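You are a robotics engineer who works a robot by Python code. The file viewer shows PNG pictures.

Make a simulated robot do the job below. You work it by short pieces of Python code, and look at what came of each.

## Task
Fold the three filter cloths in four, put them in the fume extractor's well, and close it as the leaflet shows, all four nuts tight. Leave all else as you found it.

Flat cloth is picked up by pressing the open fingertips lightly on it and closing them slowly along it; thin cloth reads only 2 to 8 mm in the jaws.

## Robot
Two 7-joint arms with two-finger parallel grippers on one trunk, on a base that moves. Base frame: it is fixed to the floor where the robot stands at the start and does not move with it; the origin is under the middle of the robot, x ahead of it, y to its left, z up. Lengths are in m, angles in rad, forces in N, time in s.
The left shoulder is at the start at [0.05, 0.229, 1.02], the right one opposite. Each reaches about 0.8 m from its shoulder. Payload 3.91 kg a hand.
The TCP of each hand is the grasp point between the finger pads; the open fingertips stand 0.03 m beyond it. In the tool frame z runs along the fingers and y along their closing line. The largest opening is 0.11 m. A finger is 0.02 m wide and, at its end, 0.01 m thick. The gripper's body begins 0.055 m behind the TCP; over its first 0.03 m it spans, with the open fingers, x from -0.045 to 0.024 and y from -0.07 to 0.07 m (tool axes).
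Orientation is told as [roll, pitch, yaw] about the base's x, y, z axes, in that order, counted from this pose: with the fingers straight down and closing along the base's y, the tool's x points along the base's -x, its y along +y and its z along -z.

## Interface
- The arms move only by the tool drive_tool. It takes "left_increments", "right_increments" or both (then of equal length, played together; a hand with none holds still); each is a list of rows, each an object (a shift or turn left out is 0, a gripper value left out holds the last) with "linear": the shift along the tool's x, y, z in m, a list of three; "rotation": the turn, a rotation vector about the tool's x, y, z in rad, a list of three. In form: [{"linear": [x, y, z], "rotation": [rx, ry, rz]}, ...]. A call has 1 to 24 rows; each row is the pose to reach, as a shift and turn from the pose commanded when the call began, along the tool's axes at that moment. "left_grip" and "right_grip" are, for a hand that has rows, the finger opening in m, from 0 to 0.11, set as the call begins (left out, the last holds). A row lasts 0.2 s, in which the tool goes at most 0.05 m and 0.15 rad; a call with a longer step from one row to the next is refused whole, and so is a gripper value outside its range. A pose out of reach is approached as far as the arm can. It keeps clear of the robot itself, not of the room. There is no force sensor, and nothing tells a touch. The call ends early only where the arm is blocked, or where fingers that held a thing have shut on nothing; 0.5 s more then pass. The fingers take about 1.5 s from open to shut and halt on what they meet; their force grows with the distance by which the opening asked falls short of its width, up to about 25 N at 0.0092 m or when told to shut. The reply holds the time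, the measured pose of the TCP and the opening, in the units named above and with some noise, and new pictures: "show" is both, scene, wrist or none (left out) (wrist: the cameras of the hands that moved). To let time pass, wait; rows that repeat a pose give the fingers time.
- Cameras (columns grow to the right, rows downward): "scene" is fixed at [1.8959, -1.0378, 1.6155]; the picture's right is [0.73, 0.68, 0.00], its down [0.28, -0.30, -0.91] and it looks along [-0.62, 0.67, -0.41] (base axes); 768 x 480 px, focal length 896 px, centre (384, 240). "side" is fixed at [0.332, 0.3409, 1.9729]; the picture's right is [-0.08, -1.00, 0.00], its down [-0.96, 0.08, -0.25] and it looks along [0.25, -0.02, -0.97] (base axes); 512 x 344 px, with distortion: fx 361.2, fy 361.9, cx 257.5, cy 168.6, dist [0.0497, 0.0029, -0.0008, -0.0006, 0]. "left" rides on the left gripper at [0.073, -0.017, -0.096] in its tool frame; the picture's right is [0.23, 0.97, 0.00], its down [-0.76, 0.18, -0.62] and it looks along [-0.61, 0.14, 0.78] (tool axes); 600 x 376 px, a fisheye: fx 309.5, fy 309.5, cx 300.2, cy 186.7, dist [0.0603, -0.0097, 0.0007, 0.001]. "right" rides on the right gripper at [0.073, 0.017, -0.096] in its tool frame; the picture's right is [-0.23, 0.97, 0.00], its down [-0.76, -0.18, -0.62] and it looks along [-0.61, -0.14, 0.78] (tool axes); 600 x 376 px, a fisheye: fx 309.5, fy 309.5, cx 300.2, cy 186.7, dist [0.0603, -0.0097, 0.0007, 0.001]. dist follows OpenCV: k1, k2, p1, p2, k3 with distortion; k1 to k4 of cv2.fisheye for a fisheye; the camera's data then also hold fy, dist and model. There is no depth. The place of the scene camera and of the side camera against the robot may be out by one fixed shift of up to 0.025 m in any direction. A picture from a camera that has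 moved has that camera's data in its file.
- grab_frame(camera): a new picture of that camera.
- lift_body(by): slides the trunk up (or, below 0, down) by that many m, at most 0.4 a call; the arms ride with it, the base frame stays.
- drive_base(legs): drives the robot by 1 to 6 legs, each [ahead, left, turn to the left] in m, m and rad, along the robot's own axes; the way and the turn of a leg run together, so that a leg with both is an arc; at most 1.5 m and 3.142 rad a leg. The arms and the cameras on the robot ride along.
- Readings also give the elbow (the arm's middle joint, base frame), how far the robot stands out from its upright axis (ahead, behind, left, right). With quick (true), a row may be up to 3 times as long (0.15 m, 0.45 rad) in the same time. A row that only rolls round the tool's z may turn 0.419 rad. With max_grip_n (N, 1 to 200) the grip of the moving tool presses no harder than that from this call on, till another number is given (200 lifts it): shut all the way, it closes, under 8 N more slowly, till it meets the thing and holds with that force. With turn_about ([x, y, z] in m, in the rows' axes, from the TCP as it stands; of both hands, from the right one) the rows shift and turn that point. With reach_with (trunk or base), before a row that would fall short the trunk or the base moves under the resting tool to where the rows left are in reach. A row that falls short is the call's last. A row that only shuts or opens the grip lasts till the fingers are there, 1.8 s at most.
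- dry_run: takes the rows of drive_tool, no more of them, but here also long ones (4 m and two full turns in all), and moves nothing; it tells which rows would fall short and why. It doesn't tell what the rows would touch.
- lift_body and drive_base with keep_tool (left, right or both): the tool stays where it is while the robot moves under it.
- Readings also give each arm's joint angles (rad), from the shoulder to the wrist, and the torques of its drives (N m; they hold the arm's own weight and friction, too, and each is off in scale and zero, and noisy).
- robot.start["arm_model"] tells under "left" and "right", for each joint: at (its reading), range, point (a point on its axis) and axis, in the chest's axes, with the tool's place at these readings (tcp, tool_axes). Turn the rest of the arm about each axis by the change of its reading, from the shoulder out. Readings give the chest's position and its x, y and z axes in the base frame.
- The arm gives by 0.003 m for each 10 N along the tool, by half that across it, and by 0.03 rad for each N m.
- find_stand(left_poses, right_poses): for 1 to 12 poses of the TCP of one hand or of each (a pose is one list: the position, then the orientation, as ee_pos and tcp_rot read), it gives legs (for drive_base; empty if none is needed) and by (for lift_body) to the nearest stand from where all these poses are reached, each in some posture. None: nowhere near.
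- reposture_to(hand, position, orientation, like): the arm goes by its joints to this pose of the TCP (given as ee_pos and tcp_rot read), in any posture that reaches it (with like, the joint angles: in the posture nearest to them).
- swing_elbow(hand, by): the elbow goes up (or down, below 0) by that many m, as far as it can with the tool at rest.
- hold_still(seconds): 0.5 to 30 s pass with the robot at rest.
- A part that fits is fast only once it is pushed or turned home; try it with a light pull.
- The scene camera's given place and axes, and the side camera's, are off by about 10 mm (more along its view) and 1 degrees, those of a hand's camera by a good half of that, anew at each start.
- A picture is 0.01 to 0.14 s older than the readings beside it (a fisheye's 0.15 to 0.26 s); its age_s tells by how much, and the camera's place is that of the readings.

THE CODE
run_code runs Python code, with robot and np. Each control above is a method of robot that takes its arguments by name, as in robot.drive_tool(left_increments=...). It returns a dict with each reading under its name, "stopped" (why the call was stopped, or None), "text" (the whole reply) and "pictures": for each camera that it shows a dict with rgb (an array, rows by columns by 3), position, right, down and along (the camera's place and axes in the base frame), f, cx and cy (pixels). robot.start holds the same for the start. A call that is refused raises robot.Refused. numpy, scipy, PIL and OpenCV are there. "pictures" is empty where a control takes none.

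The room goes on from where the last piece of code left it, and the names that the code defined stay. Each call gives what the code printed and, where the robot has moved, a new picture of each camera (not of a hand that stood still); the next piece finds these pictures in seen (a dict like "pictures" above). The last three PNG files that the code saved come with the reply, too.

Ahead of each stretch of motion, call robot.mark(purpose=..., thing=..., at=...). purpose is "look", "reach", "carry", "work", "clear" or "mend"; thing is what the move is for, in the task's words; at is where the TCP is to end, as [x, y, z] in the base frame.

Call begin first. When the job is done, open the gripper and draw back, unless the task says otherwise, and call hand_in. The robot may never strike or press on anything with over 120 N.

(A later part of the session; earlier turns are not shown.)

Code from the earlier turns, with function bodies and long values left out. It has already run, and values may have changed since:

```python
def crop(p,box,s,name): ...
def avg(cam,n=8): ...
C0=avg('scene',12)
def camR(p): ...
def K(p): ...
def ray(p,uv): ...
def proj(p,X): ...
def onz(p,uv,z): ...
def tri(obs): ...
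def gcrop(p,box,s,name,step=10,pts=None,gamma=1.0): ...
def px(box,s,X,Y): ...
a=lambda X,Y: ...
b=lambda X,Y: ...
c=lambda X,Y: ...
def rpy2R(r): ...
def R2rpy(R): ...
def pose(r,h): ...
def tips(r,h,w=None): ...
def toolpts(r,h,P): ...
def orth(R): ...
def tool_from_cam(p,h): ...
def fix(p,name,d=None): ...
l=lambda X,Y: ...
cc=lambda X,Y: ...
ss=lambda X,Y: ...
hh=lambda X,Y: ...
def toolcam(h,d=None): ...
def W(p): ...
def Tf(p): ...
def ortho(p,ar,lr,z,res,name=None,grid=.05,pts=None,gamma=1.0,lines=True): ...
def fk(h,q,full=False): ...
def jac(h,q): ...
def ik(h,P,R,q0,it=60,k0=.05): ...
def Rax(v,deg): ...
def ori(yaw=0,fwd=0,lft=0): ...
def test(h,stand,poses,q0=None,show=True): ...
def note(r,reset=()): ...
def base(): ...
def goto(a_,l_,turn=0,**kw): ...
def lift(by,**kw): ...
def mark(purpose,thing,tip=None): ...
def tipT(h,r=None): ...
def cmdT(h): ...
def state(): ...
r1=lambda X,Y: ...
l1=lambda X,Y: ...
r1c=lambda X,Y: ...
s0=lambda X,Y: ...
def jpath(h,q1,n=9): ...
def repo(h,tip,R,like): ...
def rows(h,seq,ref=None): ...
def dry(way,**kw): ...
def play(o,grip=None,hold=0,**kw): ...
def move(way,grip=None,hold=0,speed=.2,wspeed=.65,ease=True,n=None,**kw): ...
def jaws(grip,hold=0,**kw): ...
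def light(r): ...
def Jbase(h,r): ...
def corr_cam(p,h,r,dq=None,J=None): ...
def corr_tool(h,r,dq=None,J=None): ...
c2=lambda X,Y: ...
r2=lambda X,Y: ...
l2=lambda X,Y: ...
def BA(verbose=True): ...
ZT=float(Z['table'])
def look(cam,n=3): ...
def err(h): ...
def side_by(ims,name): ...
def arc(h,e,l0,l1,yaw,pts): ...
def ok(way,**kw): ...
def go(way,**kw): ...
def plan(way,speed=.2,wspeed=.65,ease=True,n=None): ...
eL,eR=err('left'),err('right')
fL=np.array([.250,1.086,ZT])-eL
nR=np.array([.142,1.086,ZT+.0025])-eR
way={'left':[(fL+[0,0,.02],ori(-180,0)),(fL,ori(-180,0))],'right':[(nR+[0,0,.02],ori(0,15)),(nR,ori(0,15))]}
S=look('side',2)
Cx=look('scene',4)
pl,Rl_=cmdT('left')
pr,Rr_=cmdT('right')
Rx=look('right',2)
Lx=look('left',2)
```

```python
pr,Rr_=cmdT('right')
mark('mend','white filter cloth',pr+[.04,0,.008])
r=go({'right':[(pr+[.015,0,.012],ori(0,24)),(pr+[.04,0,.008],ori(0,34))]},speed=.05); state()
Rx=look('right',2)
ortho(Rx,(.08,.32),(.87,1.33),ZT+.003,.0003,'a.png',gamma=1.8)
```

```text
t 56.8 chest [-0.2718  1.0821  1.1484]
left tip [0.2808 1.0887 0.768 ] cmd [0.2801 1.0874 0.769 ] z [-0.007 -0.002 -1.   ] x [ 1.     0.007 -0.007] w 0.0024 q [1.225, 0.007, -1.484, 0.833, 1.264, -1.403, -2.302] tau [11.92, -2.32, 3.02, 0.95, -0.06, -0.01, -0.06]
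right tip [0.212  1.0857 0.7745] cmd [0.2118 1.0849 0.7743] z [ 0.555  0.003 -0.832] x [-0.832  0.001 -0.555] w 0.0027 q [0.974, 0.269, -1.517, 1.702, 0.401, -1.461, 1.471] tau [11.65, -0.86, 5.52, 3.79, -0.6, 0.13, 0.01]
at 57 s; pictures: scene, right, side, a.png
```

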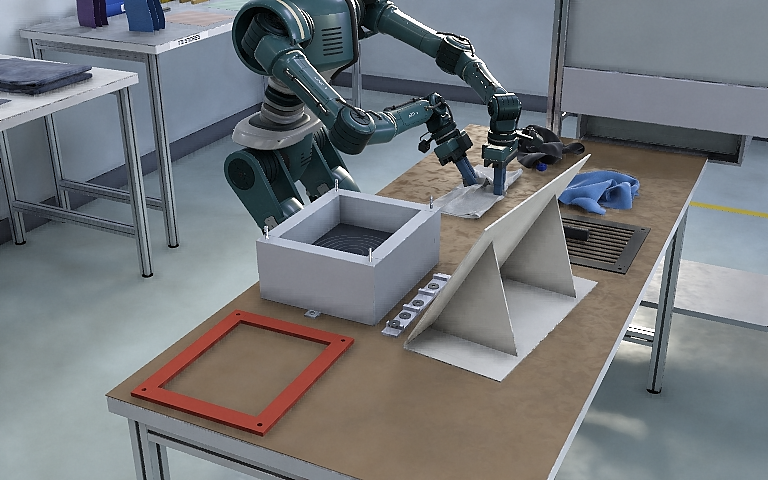

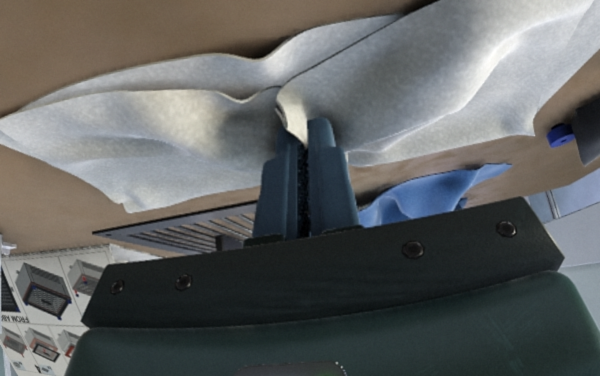

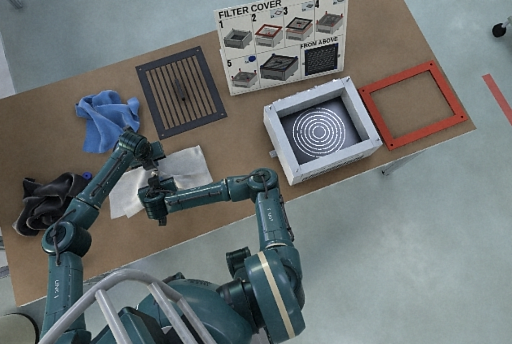

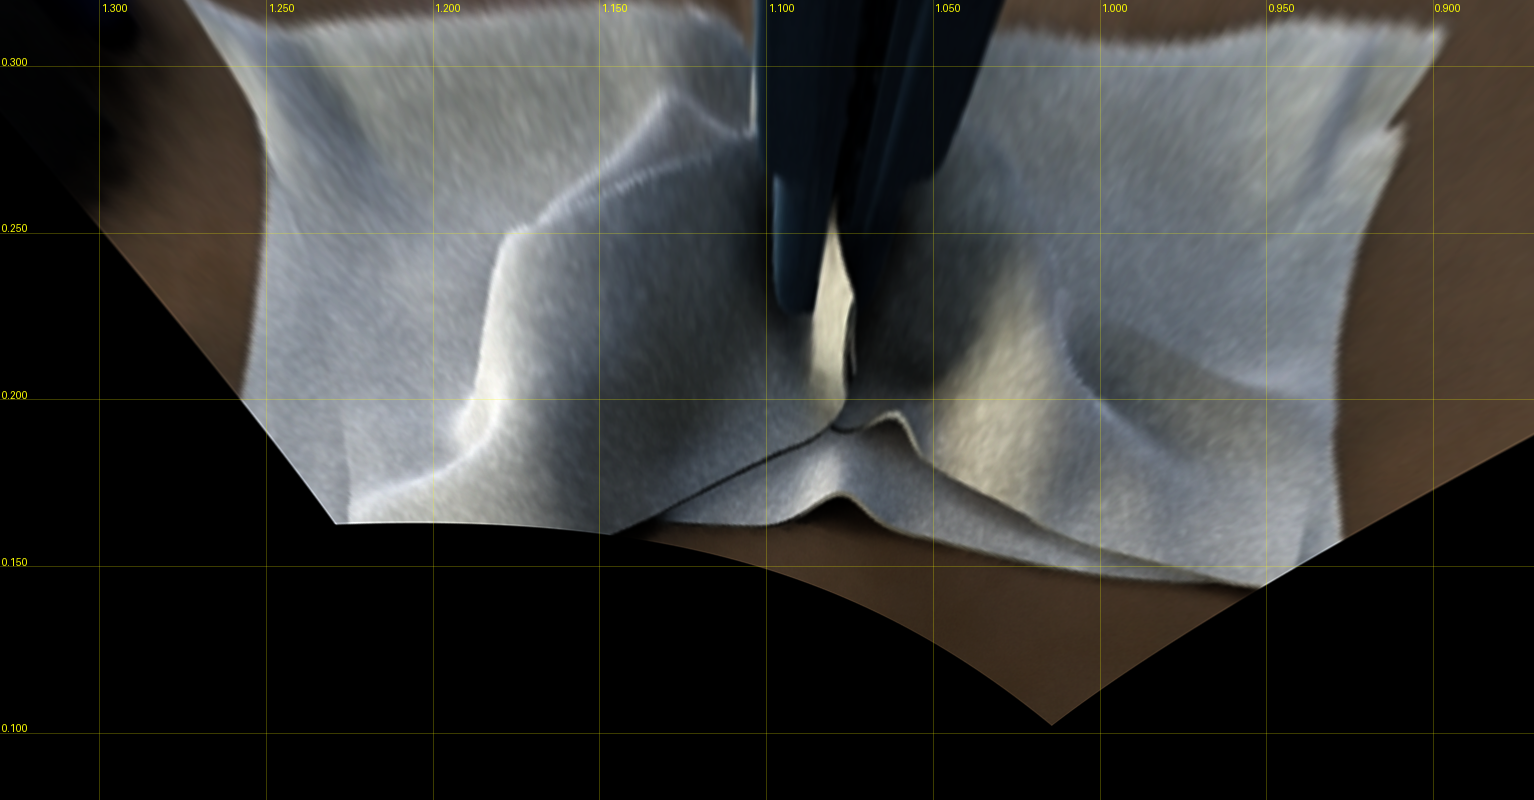

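```python
pr,Rr_=cmdT('right'); eR=err('right')
nR=np.array([.174,1.087,ZT+.003])-eR
r=go({'right':[(pr+[-.002,0,.004],ori(0,33)),(pr+[-.014,0,.016],ori(0,28)),(nR+[0,0,.018],ori(0,15)),(nR,ori(0,15))]},grip=.05,speed=[.008,.05,.08,.05]); state()
Rx=look('right',2)
ortho(Rx,(.08,.32),(.87,1.33),ZT+.003,.0003,'a.png',gamma=1.8)
```

```text
t 59.0 chest [-0.2721  1.082   1.1498]
left tip [0.2806 1.0886 0.7683] cmd [0.2801 1.0874 0.769 ] z [-0.007 -0.002 -1.   ] x [ 1.     0.007 -0.007] w 0.0024 q [1.223, 0.007, -1.485, 0.829, 1.262, -1.401, -2.304] tau [11.75, -2.03, 2.96, 0.78, -0.08, 0.09, -0.05]
right tip [0.1705 1.0862 0.7604] cmd [0.1704 1.0863 0.7582] z [ 0.259  0.003 -0.966] x [-0.966  0.002 -0.259] w 0.0495 q [0.962, 0.248, -1.426, 1.644, 0.728, -1.531, 1.353] tau [9.98, -1.51, 3.95, 2.64, -0.07, 0.28, -0.04]
at 59 s; pictures: scene, right, side, a.png
```

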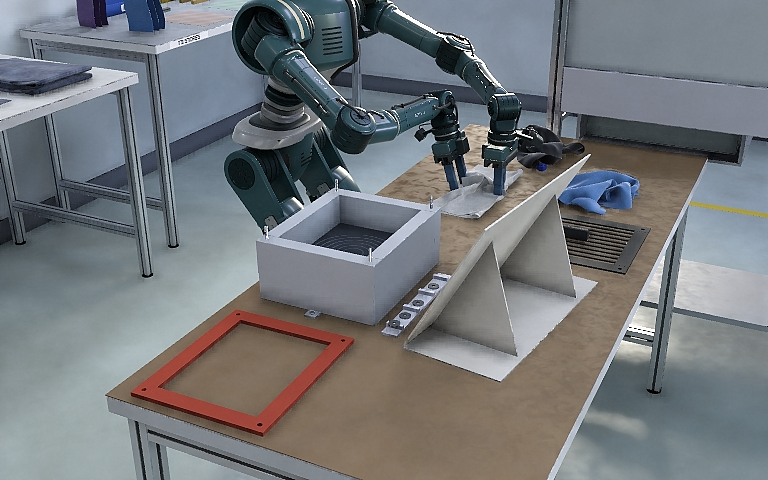

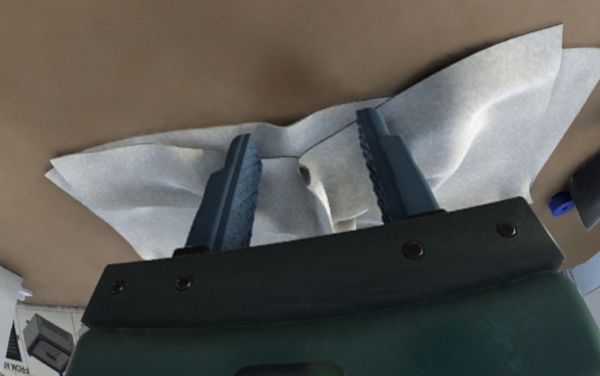

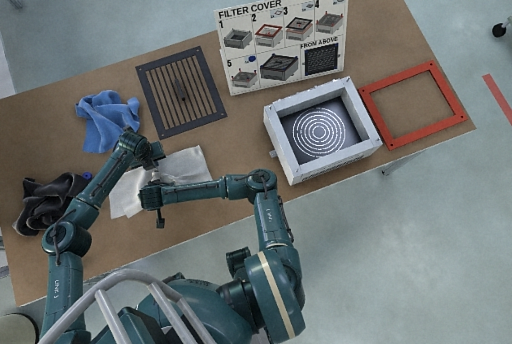

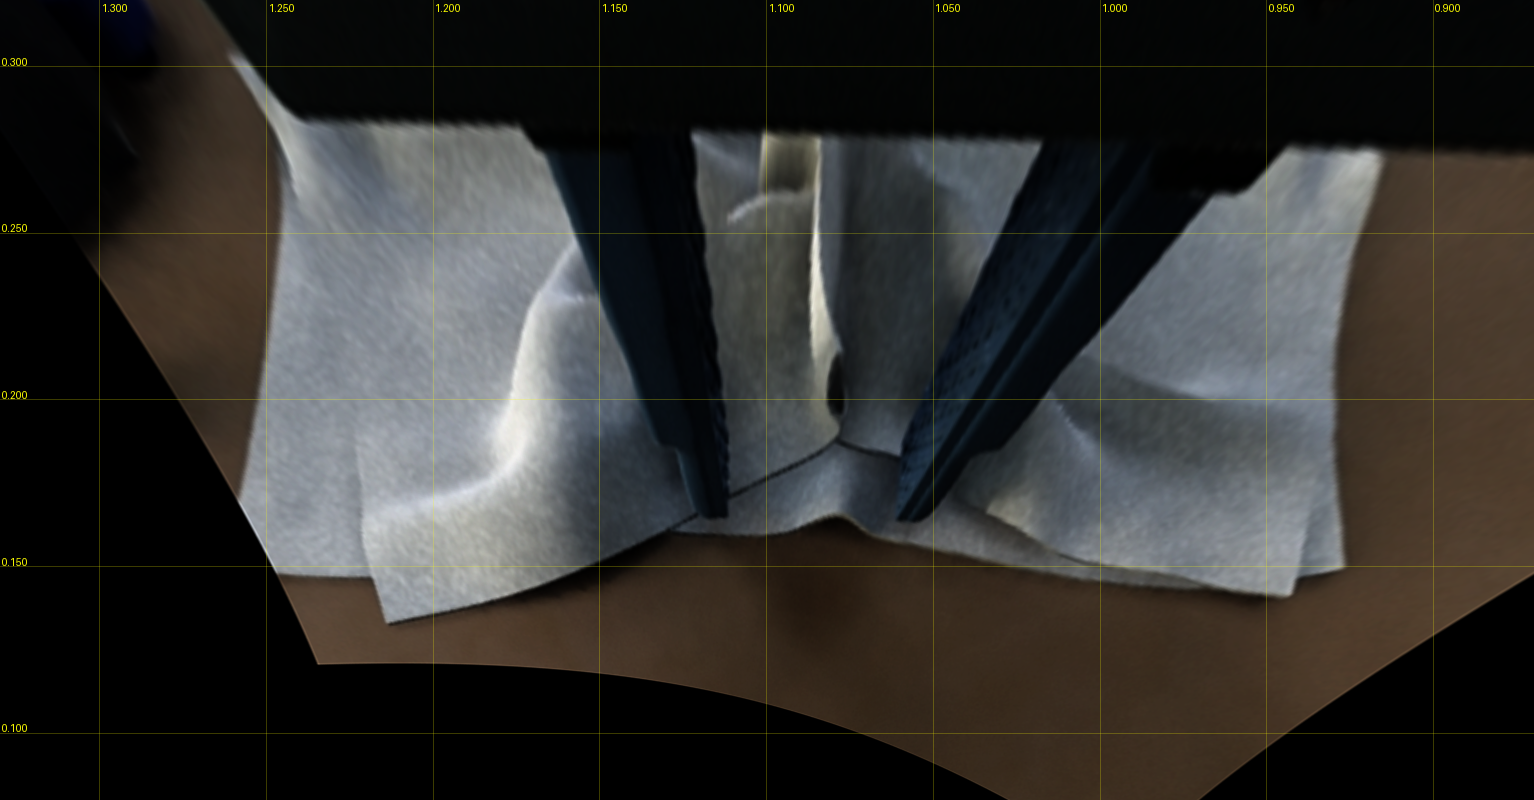

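```python
mark('work','white filter cloth',nR)
r=jaws({'right':0}); state()
Rx=look('right',2)
gcrop(Rx,(150,20,450,200),5,'a.png',step=20,gamma=1.5)
```

```text
t 64.2 chest [-0.2722  1.0818  1.1497]
left tip [0.2805 1.0886 0.7682] cmd [0.2801 1.0874 0.769 ] z [-0.007 -0.    -1.   ] x [ 1.     0.007 -0.007] w 0.0024 q [1.223, 0.007, -1.485, 0.829, 1.262, -1.401, -2.304] tau [12.05, -2.32, 2.96, 0.95, -0.07, 0.04, -0.07]
right tip [0.171  1.0857 0.7604] cmd [0.1704 1.0863 0.7582] z [ 0.257 -0.004 -0.966] x [-0.966  0.006 -0.257] w 0.0027 q [0.963, 0.244, -1.422, 1.639, 0.73, -1.538, 1.353] tau [10.23, -2.59, 4.11, 3.48, 0.18, 0.69, -0.03]
at 64 s; pictures: scene, right, side, a.png
```

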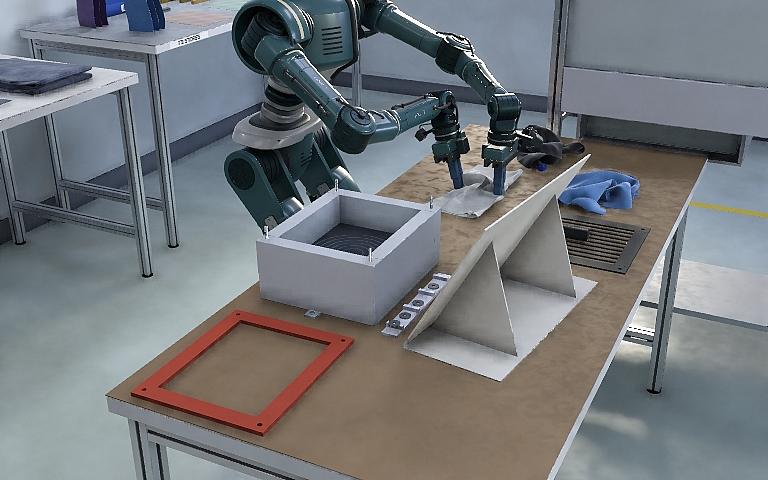

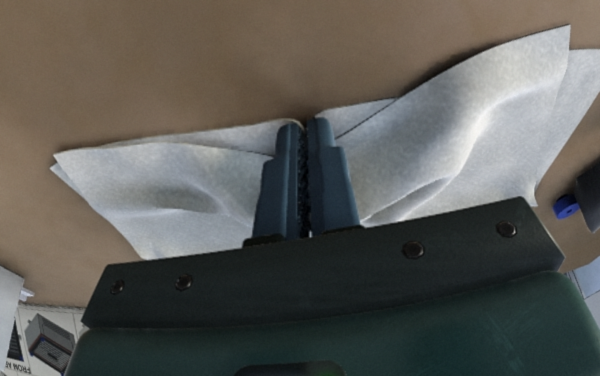

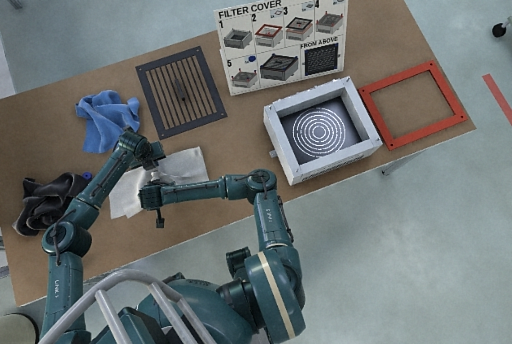

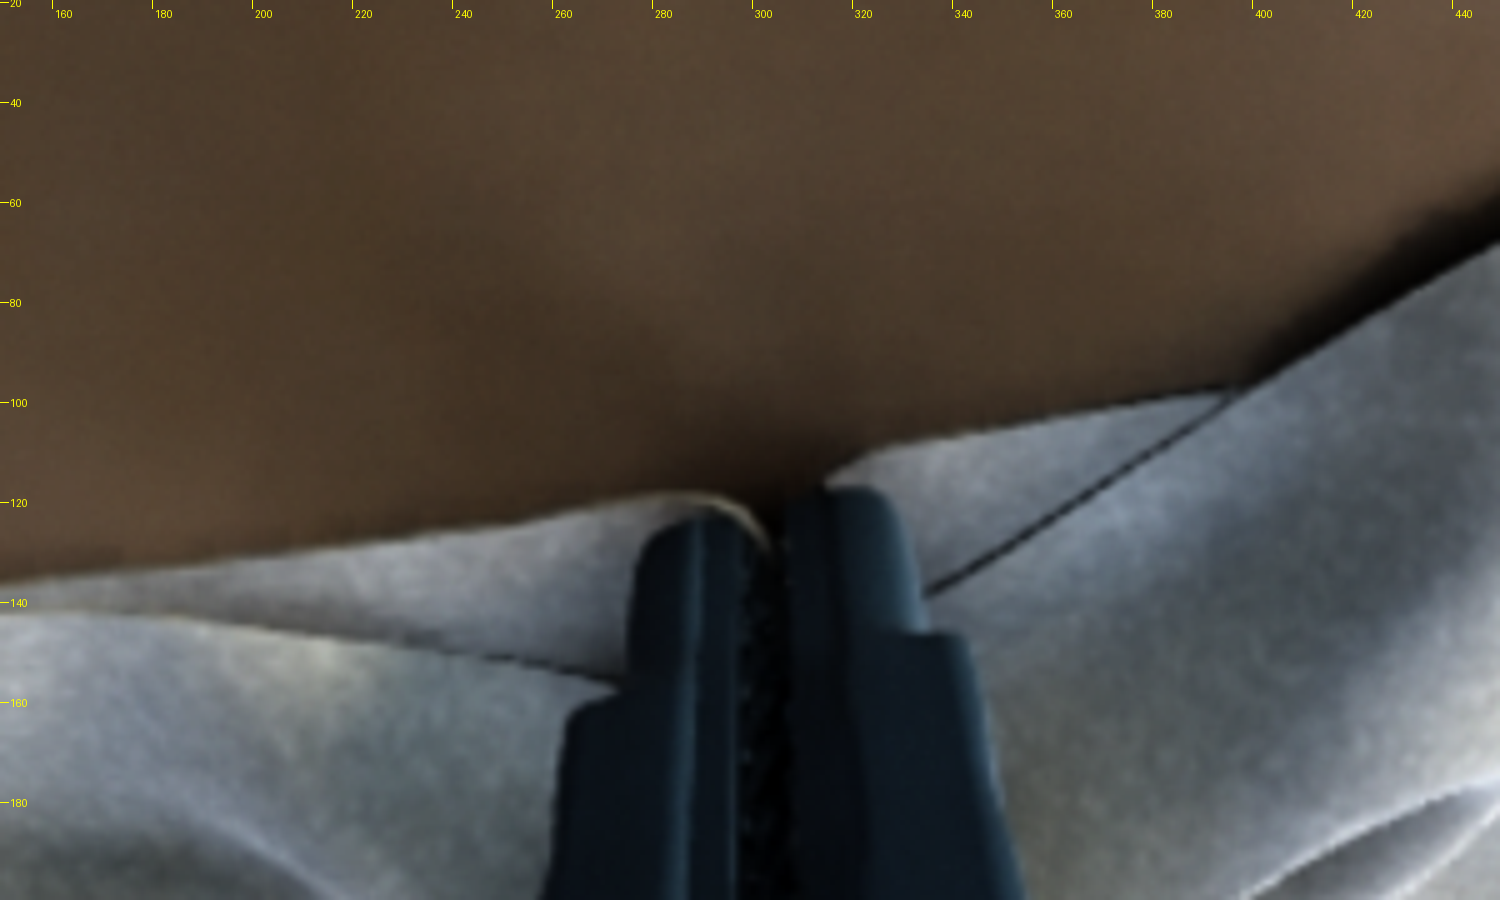

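```python
pl,_=cmdT('left'); pr,_=cmdT('right')
way={'left':[(pl+[0,0,.04],ori(-180,0)),(np.array([.255,1.08,.90]),ori(-180,0)),(np.array([.232,1.06,.985]),ori(-180,0))],
     'right':[(pr+[-.002,0,.045],ori(0,15)),(np.array([.141,1.078,.896]),ori(0,15)),(np.array([.116,1.058,.981]),ori(0,15))]}
mark('work','white filter cloth',way['left'][-1][0])
r=go(way,speed=.09); state()
Cx=look('scene',1); gcrop(Cx,(380,60,520,220),6,'c.png',step=20,gamma=1.5)
print(Tf(onz(fix(C0,'scene'),b(601,316),.825)))
```

```text
t 67.5 chest [-0.2718  1.0822  1.1485]
left tip [0.2318 1.0598 0.9852] cmd [0.232 1.06  0.985] z [-0.005  0.002 -1.   ] x [ 1.     0.003 -0.005] w 0.0024 q [1.555, 0.079, -1.353, 1.218, 1.485, -1.773, -2.012] tau [11.54, 1.03, 4.08, -0.16, -0.68, 0.55, -0.01]
right tip [0.1182 1.057  0.9813] cmd [0.116 1.058 0.981] z [ 0.254  0.003 -0.967] x [-0.967  0.001 -0.254] w 0.0024 q [1.555, 0.372, -1.4, 2.047, 1.375, -1.744, 1.639] tau [11.3, -0.54, 5.7, 0.93, 0.66, 0.07, -0.03]
[0.0786 0.643  0.825 ]
at 68 s; pictures: scene, right, left, side, c.png
```

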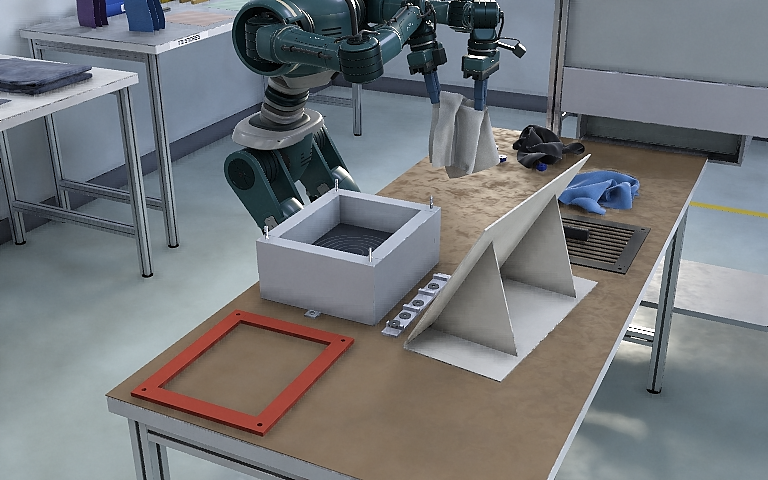

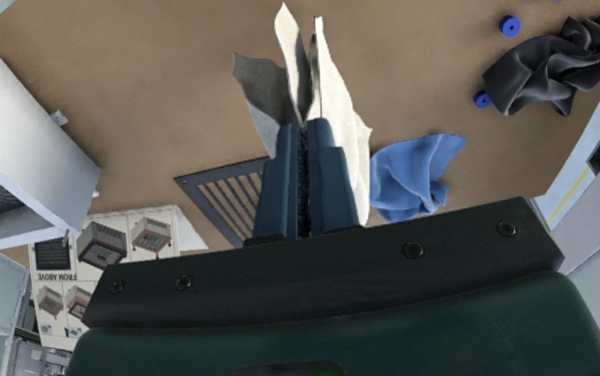

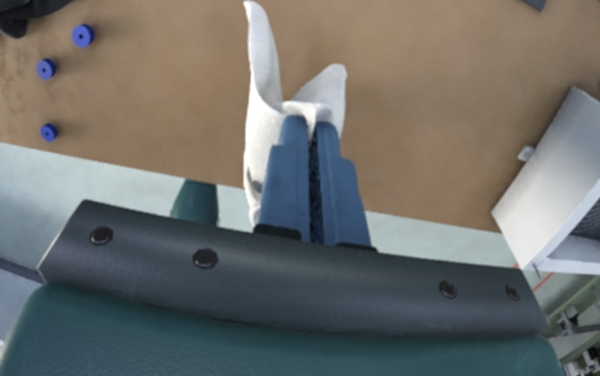

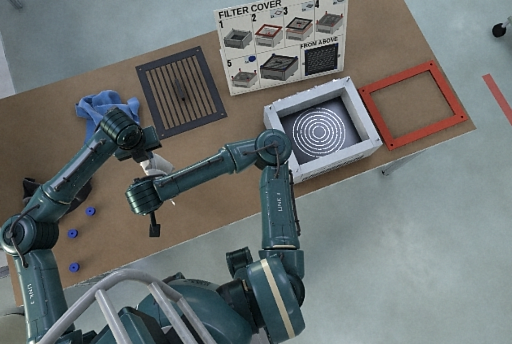

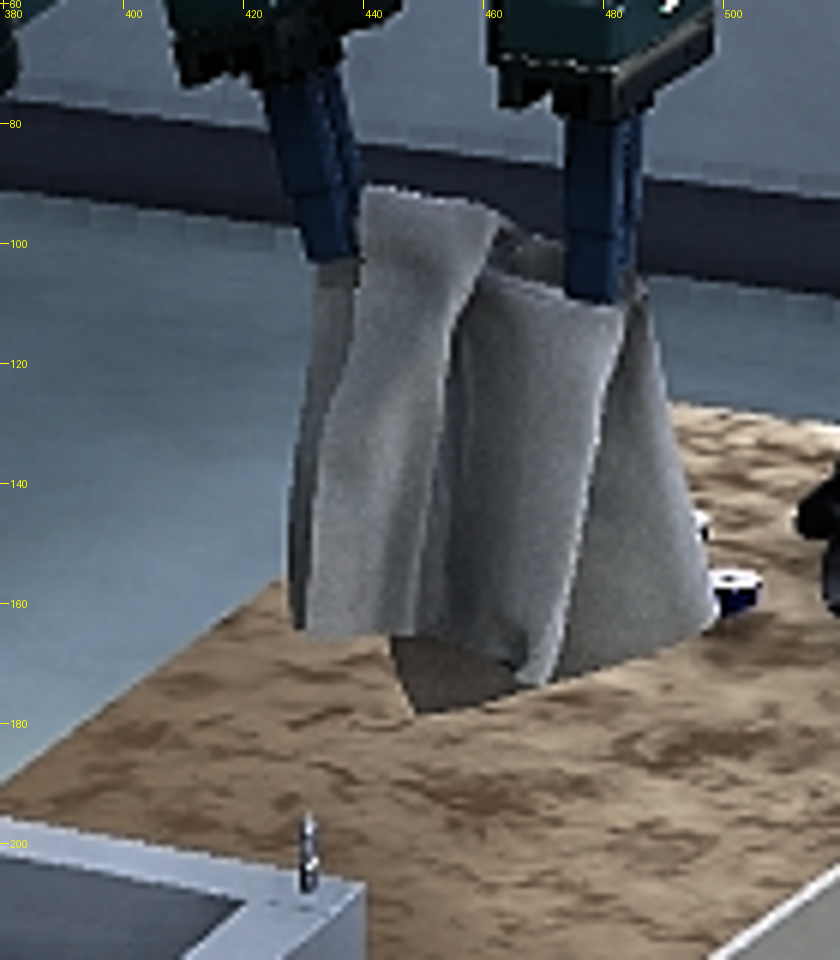

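```python
Cx=look('scene',1); Rx=look('right',1); Lx=look('left',1); Sx=look('side',1)
gcrop(Rx,(210,0,400,230),5,'a.png',step=20,gamma=1.3)
gcrop(Lx,(210,0,400,230),5,'b.png',step=20,gamma=1.5)
gcrop(Cx,(410,80,510,190),9,'c.png',step=10,gamma=1.0)
```

```text
at 69 s; pictures: a.png, b.png, c.png
```

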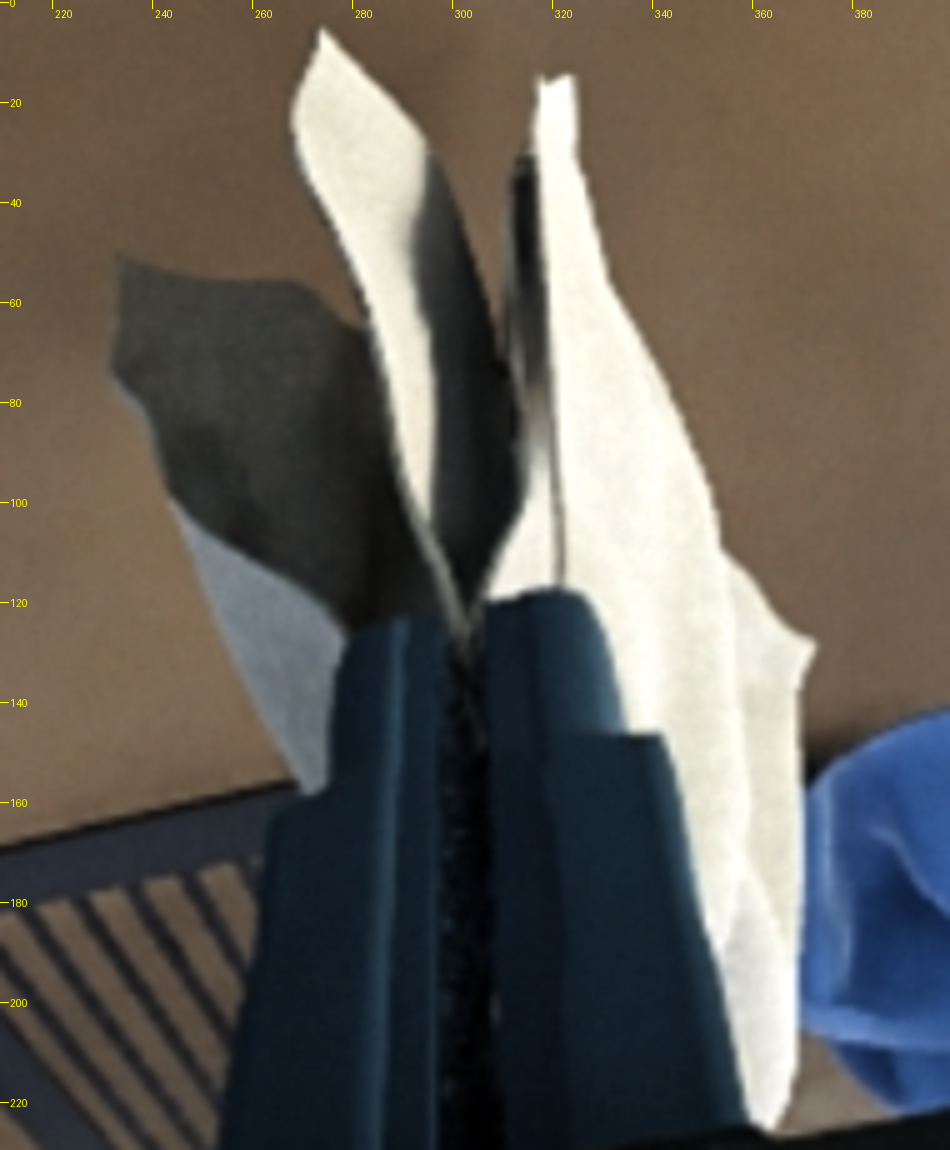

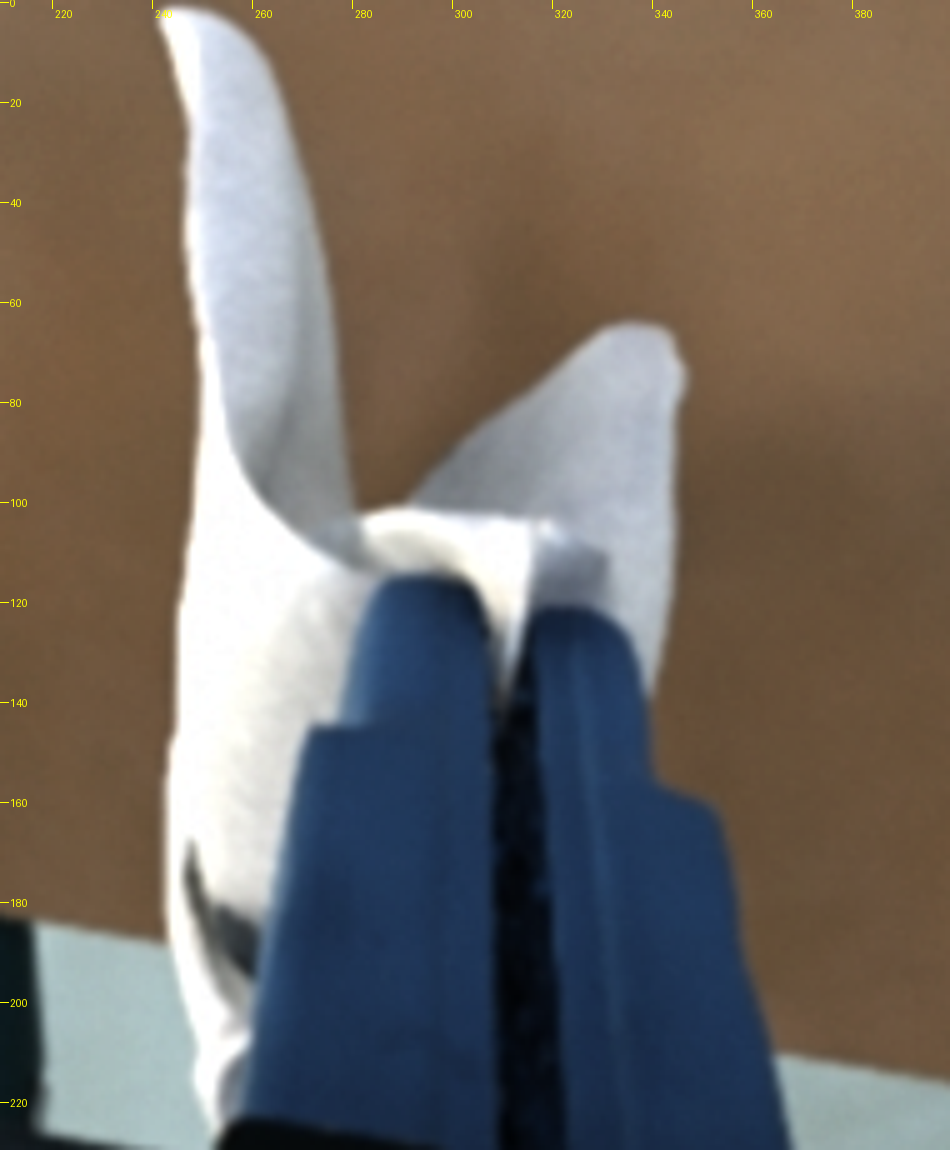

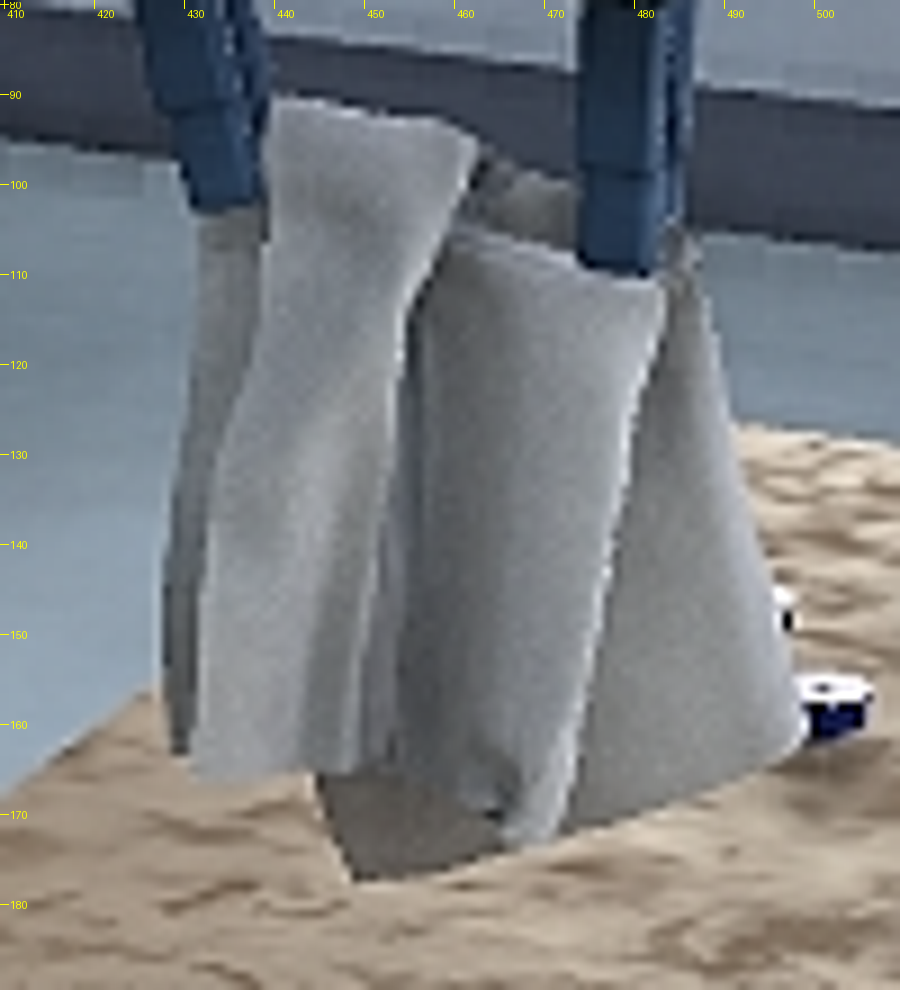

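```python
ra=lambda X,Y:px((210,0),5,X,Y); ca=lambda X,Y:px((410,80),9,X,Y)
for n,ob in dict(outR=[(Rx,ra(118,255)),(Cx,ca(192,778))],inR=[(Rx,ra(322,28)),(Cx,ca(170,753))],inL=[(Rx,ra(540,76)),(Cx,ca(353,882))],inL2=[(Rx,ra(520,152)),(Cx,ca(353,882))],outL=[(Rx,ra(573,75)),(Cx,ca(353,882))],
  KL=[(Lx,ra(165,15)),(Cx,ca(805,735))],KR=[(Lx,ra(650,325)),(Cx,ca(535,845))]).items():
    X,e=tri(ob); print(n,Tf(X),e)
for uv in (ra(540,76),ra(573,75),ra(520,152)): print([Tf(onz(Rx,uv,z)).round(3) for z in(.78,.80,.82)])
```

```text
outR [0.1326 1.0017 0.8415] [0.0001, 0.0001]
inR [0.1069 1.0464 0.83  ] [0.0, 0.0]
inL [0.1456 1.0824 0.7855] [0.0018, 0.0018]
inL2 [0.154  1.0728 0.792 ] [0.0027, 0.0027]
outL [0.1455 1.088  0.7844] [0.0003, 0.0003]
KL [0.2631 1.1213 0.8349] [0.0006, 0.0006]
KR [0.2233 1.026  0.8282] [0.0012, 0.0012]
[array([0.146, 1.082, 0.78 ]), array([0.138, 1.081, 0.8  ]), array([0.129, 1.08 , 0.82 ])]
[array([0.148, 1.088, 0.78 ]), array([0.139, 1.087, 0.8  ]), array([0.131, 1.086, 0.82 ])]
[array([0.162, 1.074, 0.78 ]), array([0.153, 1.074, 0.8  ]), array([0.143, 1.074, 0.82 ])]
at 69 s; pictures: none, as the robot has not moved
```

```python
pts=[(1.055,.965,0),(1.005,.90,0),(.94,.828,6),(.895,.79,12),(.872,.776,15)]
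way={'left':[(np.array([.232,l_,z]),ori(-180,0,t)) for l_,z,t in pts],'right':[(np.array([.119,l_-.002,z-.002]),ori(0,15,t)) for l_,z,t in pts]}
mark('mend','white filter cloth',way['left'][-1][0])
r=go(way,speed=.1); state()
Sx=look('side',1); ortho(Sx,(-.05,.45),(.65,1.35),ZT+.002,.0006,'b.png')
```

```text
DRY 16 left hand would fall short: row 11, 12, 13, 14, 15, 16 (row 11: joint 2 at its end (1 is at the shoulder); short by 0.019 m and 0.017 rad; no clear posture reaches the last pose from here; it does with the base 0.0 m ahead and -0.2 to the left; with reach_with the robot looks for a place from which the rows are in reach)
Traceback (most recent call last):
  File "code39", line 5, in <module>
    r=go(way,speed=.1); state()
  File "code24", line 8, in go
    if not ok(way,**kw): raise RuntimeError('not in reach')
                         ^^^^^^^^^^^^^^^^^^^^^^^^^^^^^^^^^^
RuntimeError: not in reach
at 69 s; pictures: scene, side
```

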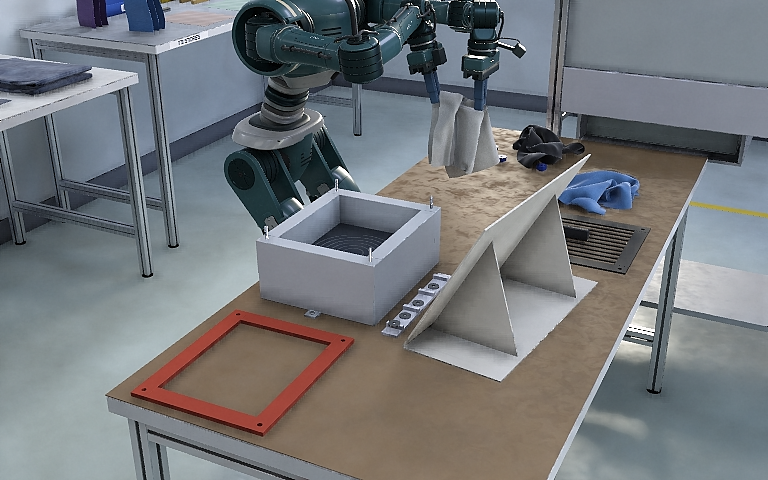

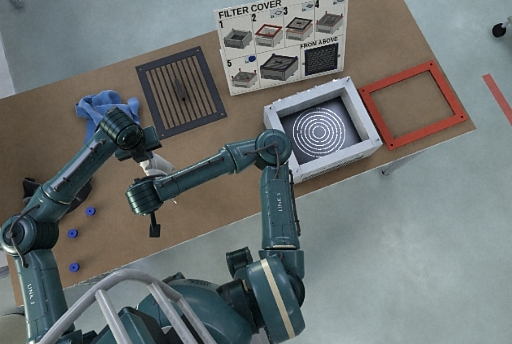

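```python
pts=[(1.04,.975,0),(1.06,.925,0),(1.125,.845,0),(1.175,.795,-5),(1.195,.778,-8)]
way={'left':[(np.array([.232,l_,z]),ori(-180,0,t)) for l_,z,t in pts],'right':[(np.array([.119,l_-.002,z-.002]),ori(0,15,t)) for l_,z,t in pts]}
mark('mend','white filter cloth',way['left'][-1][0])
r=go(way,speed=.1); state()
Rx=look('right',1); Lx=look('left',1)
ortho(Rx,(.04,.34),(.9,1.33),ZT+.005,.0004,'a.png',gamma=1.5)
ortho(Lx,(.04,.34),(.9,1.33),ZT+.005,.0004,'b.png',gamma=1.5)
```

```text
t 72.7 chest [-0.2719  1.0819  1.1502]
left tip [0.2321 1.1957 0.7783] cmd [0.232 1.195 0.778] z [ 0.001 -0.138 -0.99 ] x [1.    0.005 0.   ] w 0.0024 q [1.164, 0.518, -1.45, 1.426, 1.321, -1.33, -2.246] tau [10.94, 0.4, 4.32, 0.84, -0.27, 0.22, 0.0]
right tip [0.1188 1.1936 0.7768] cmd [0.119 1.193 0.776] z [ 0.255 -0.13  -0.958] x [-0.967 -0.04  -0.252] w 0.0024 q [1.216, -0.173, -1.744, 1.395, 0.991, -1.56, 1.627] tau [11.39, -2.82, 5.42, 2.93, 0.03, 0.01, 0.01]
at 73 s; pictures: scene, right, left, side, a.png, b.png
```

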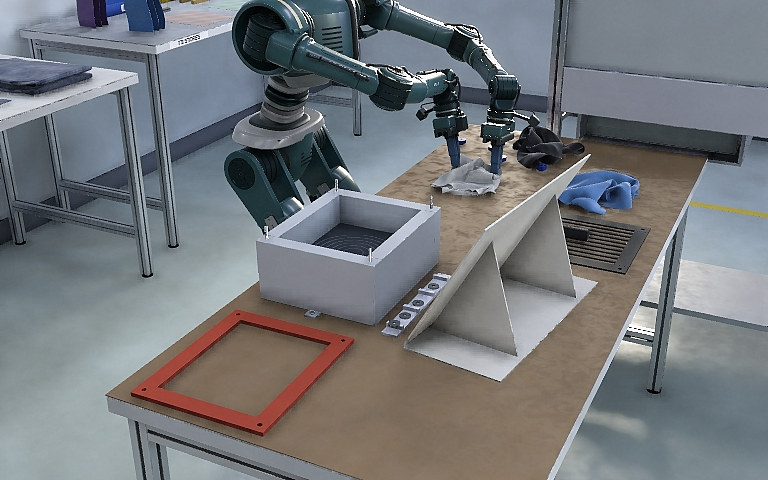

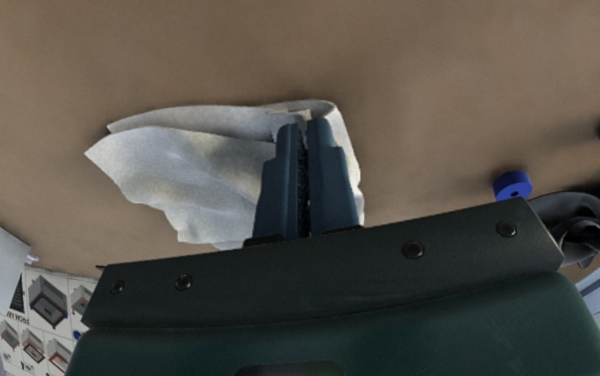

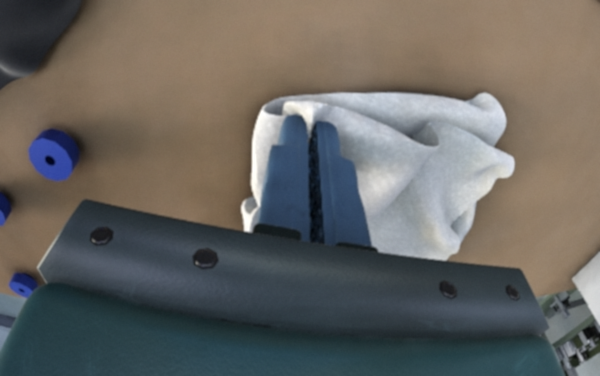

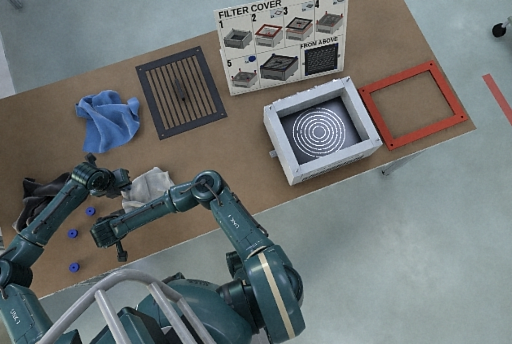

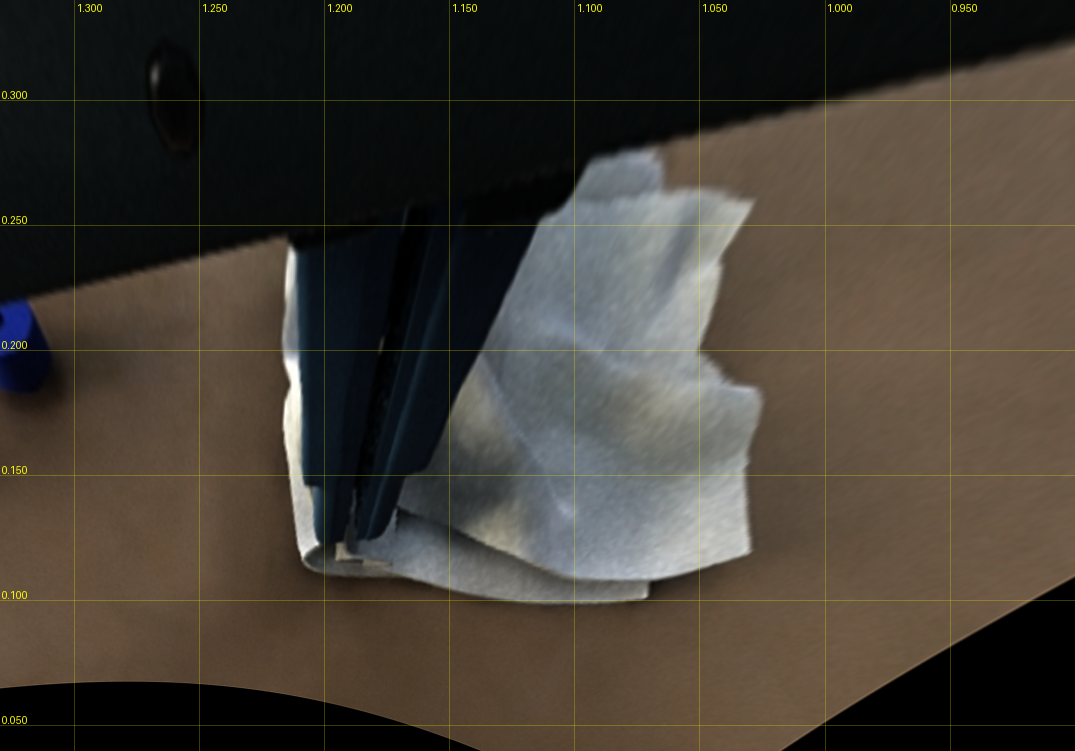

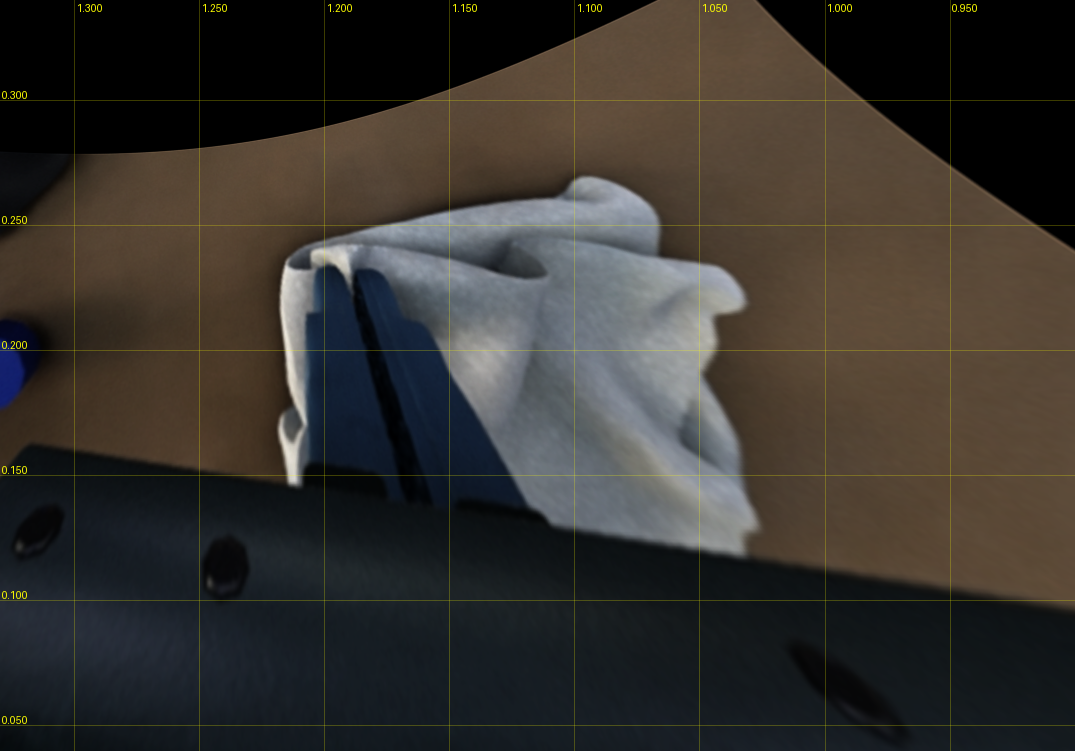

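```python
pl,Rl_=cmdT('left'); pr,Rr_=cmdT('right')
gL=np.array([.230,1.049,ZT+.003])-eL
way={'left':[(pl+[0,.002,.008],Rl_),(pl+[0,.004,.04],ori(-180,0,-4)),(np.array([.235,1.14,.85]),ori(-150,0)),(gL+[0,0,.055],ori(-90,0))],
     'right':[(pr+[0,.002,.008],Rr_),(pr+[0,.004,.04],ori(0,15,-4)),(np.array([.12,1.03,.86]),ori(25,10)),(np.array([.2,.85,.86]),ori(90,0))]}
mark('mend','white filter cloth',way['left'][-1][0])
r=go(way,grip=.04,speed=[.02,.08,.2,.2]); state()
Rx=look('right',1); Lx=look('left',1)
ortho(Rx,(.04,.34),(.9,1.33),ZT+.005,.0004,'a.png',gamma=1.5)
ortho(Lx,(.04,.34),(.9,1.33),ZT+.005,.0004,'b.png',gamma=1.5)
```

```text
t 77.5 chest [-0.2718  1.0819  1.1498]
left tip [0.2324 1.0511 0.8166] cmd [0.2321 1.0504 0.818 ] z [-0.005  0.005 -1.   ] x [-0.007  1.     0.005] w 0.0405 q [1.216, 0.031, -1.386, 1.124, 1.18, -1.574, -0.506] tau [10.97, -2.44, 3.89, 1.51, -0.06, -0.12, 0.01]
right tip [0.2001 0.8502 0.8595] cmd [0.2  0.85 0.86] z [-0.009  0.005 -1.   ] x [ 0.003 -1.    -0.005] w 0.0405 q [1.477, 0.85, -1.665, 1.717, 1.494, -1.419, -0.698] tau [12.78, 0.4, 6.07, 1.1, -0.06, 0.05, 0.03]
at 78 s; pictures: scene, right, left, side, a.png, b.png
```

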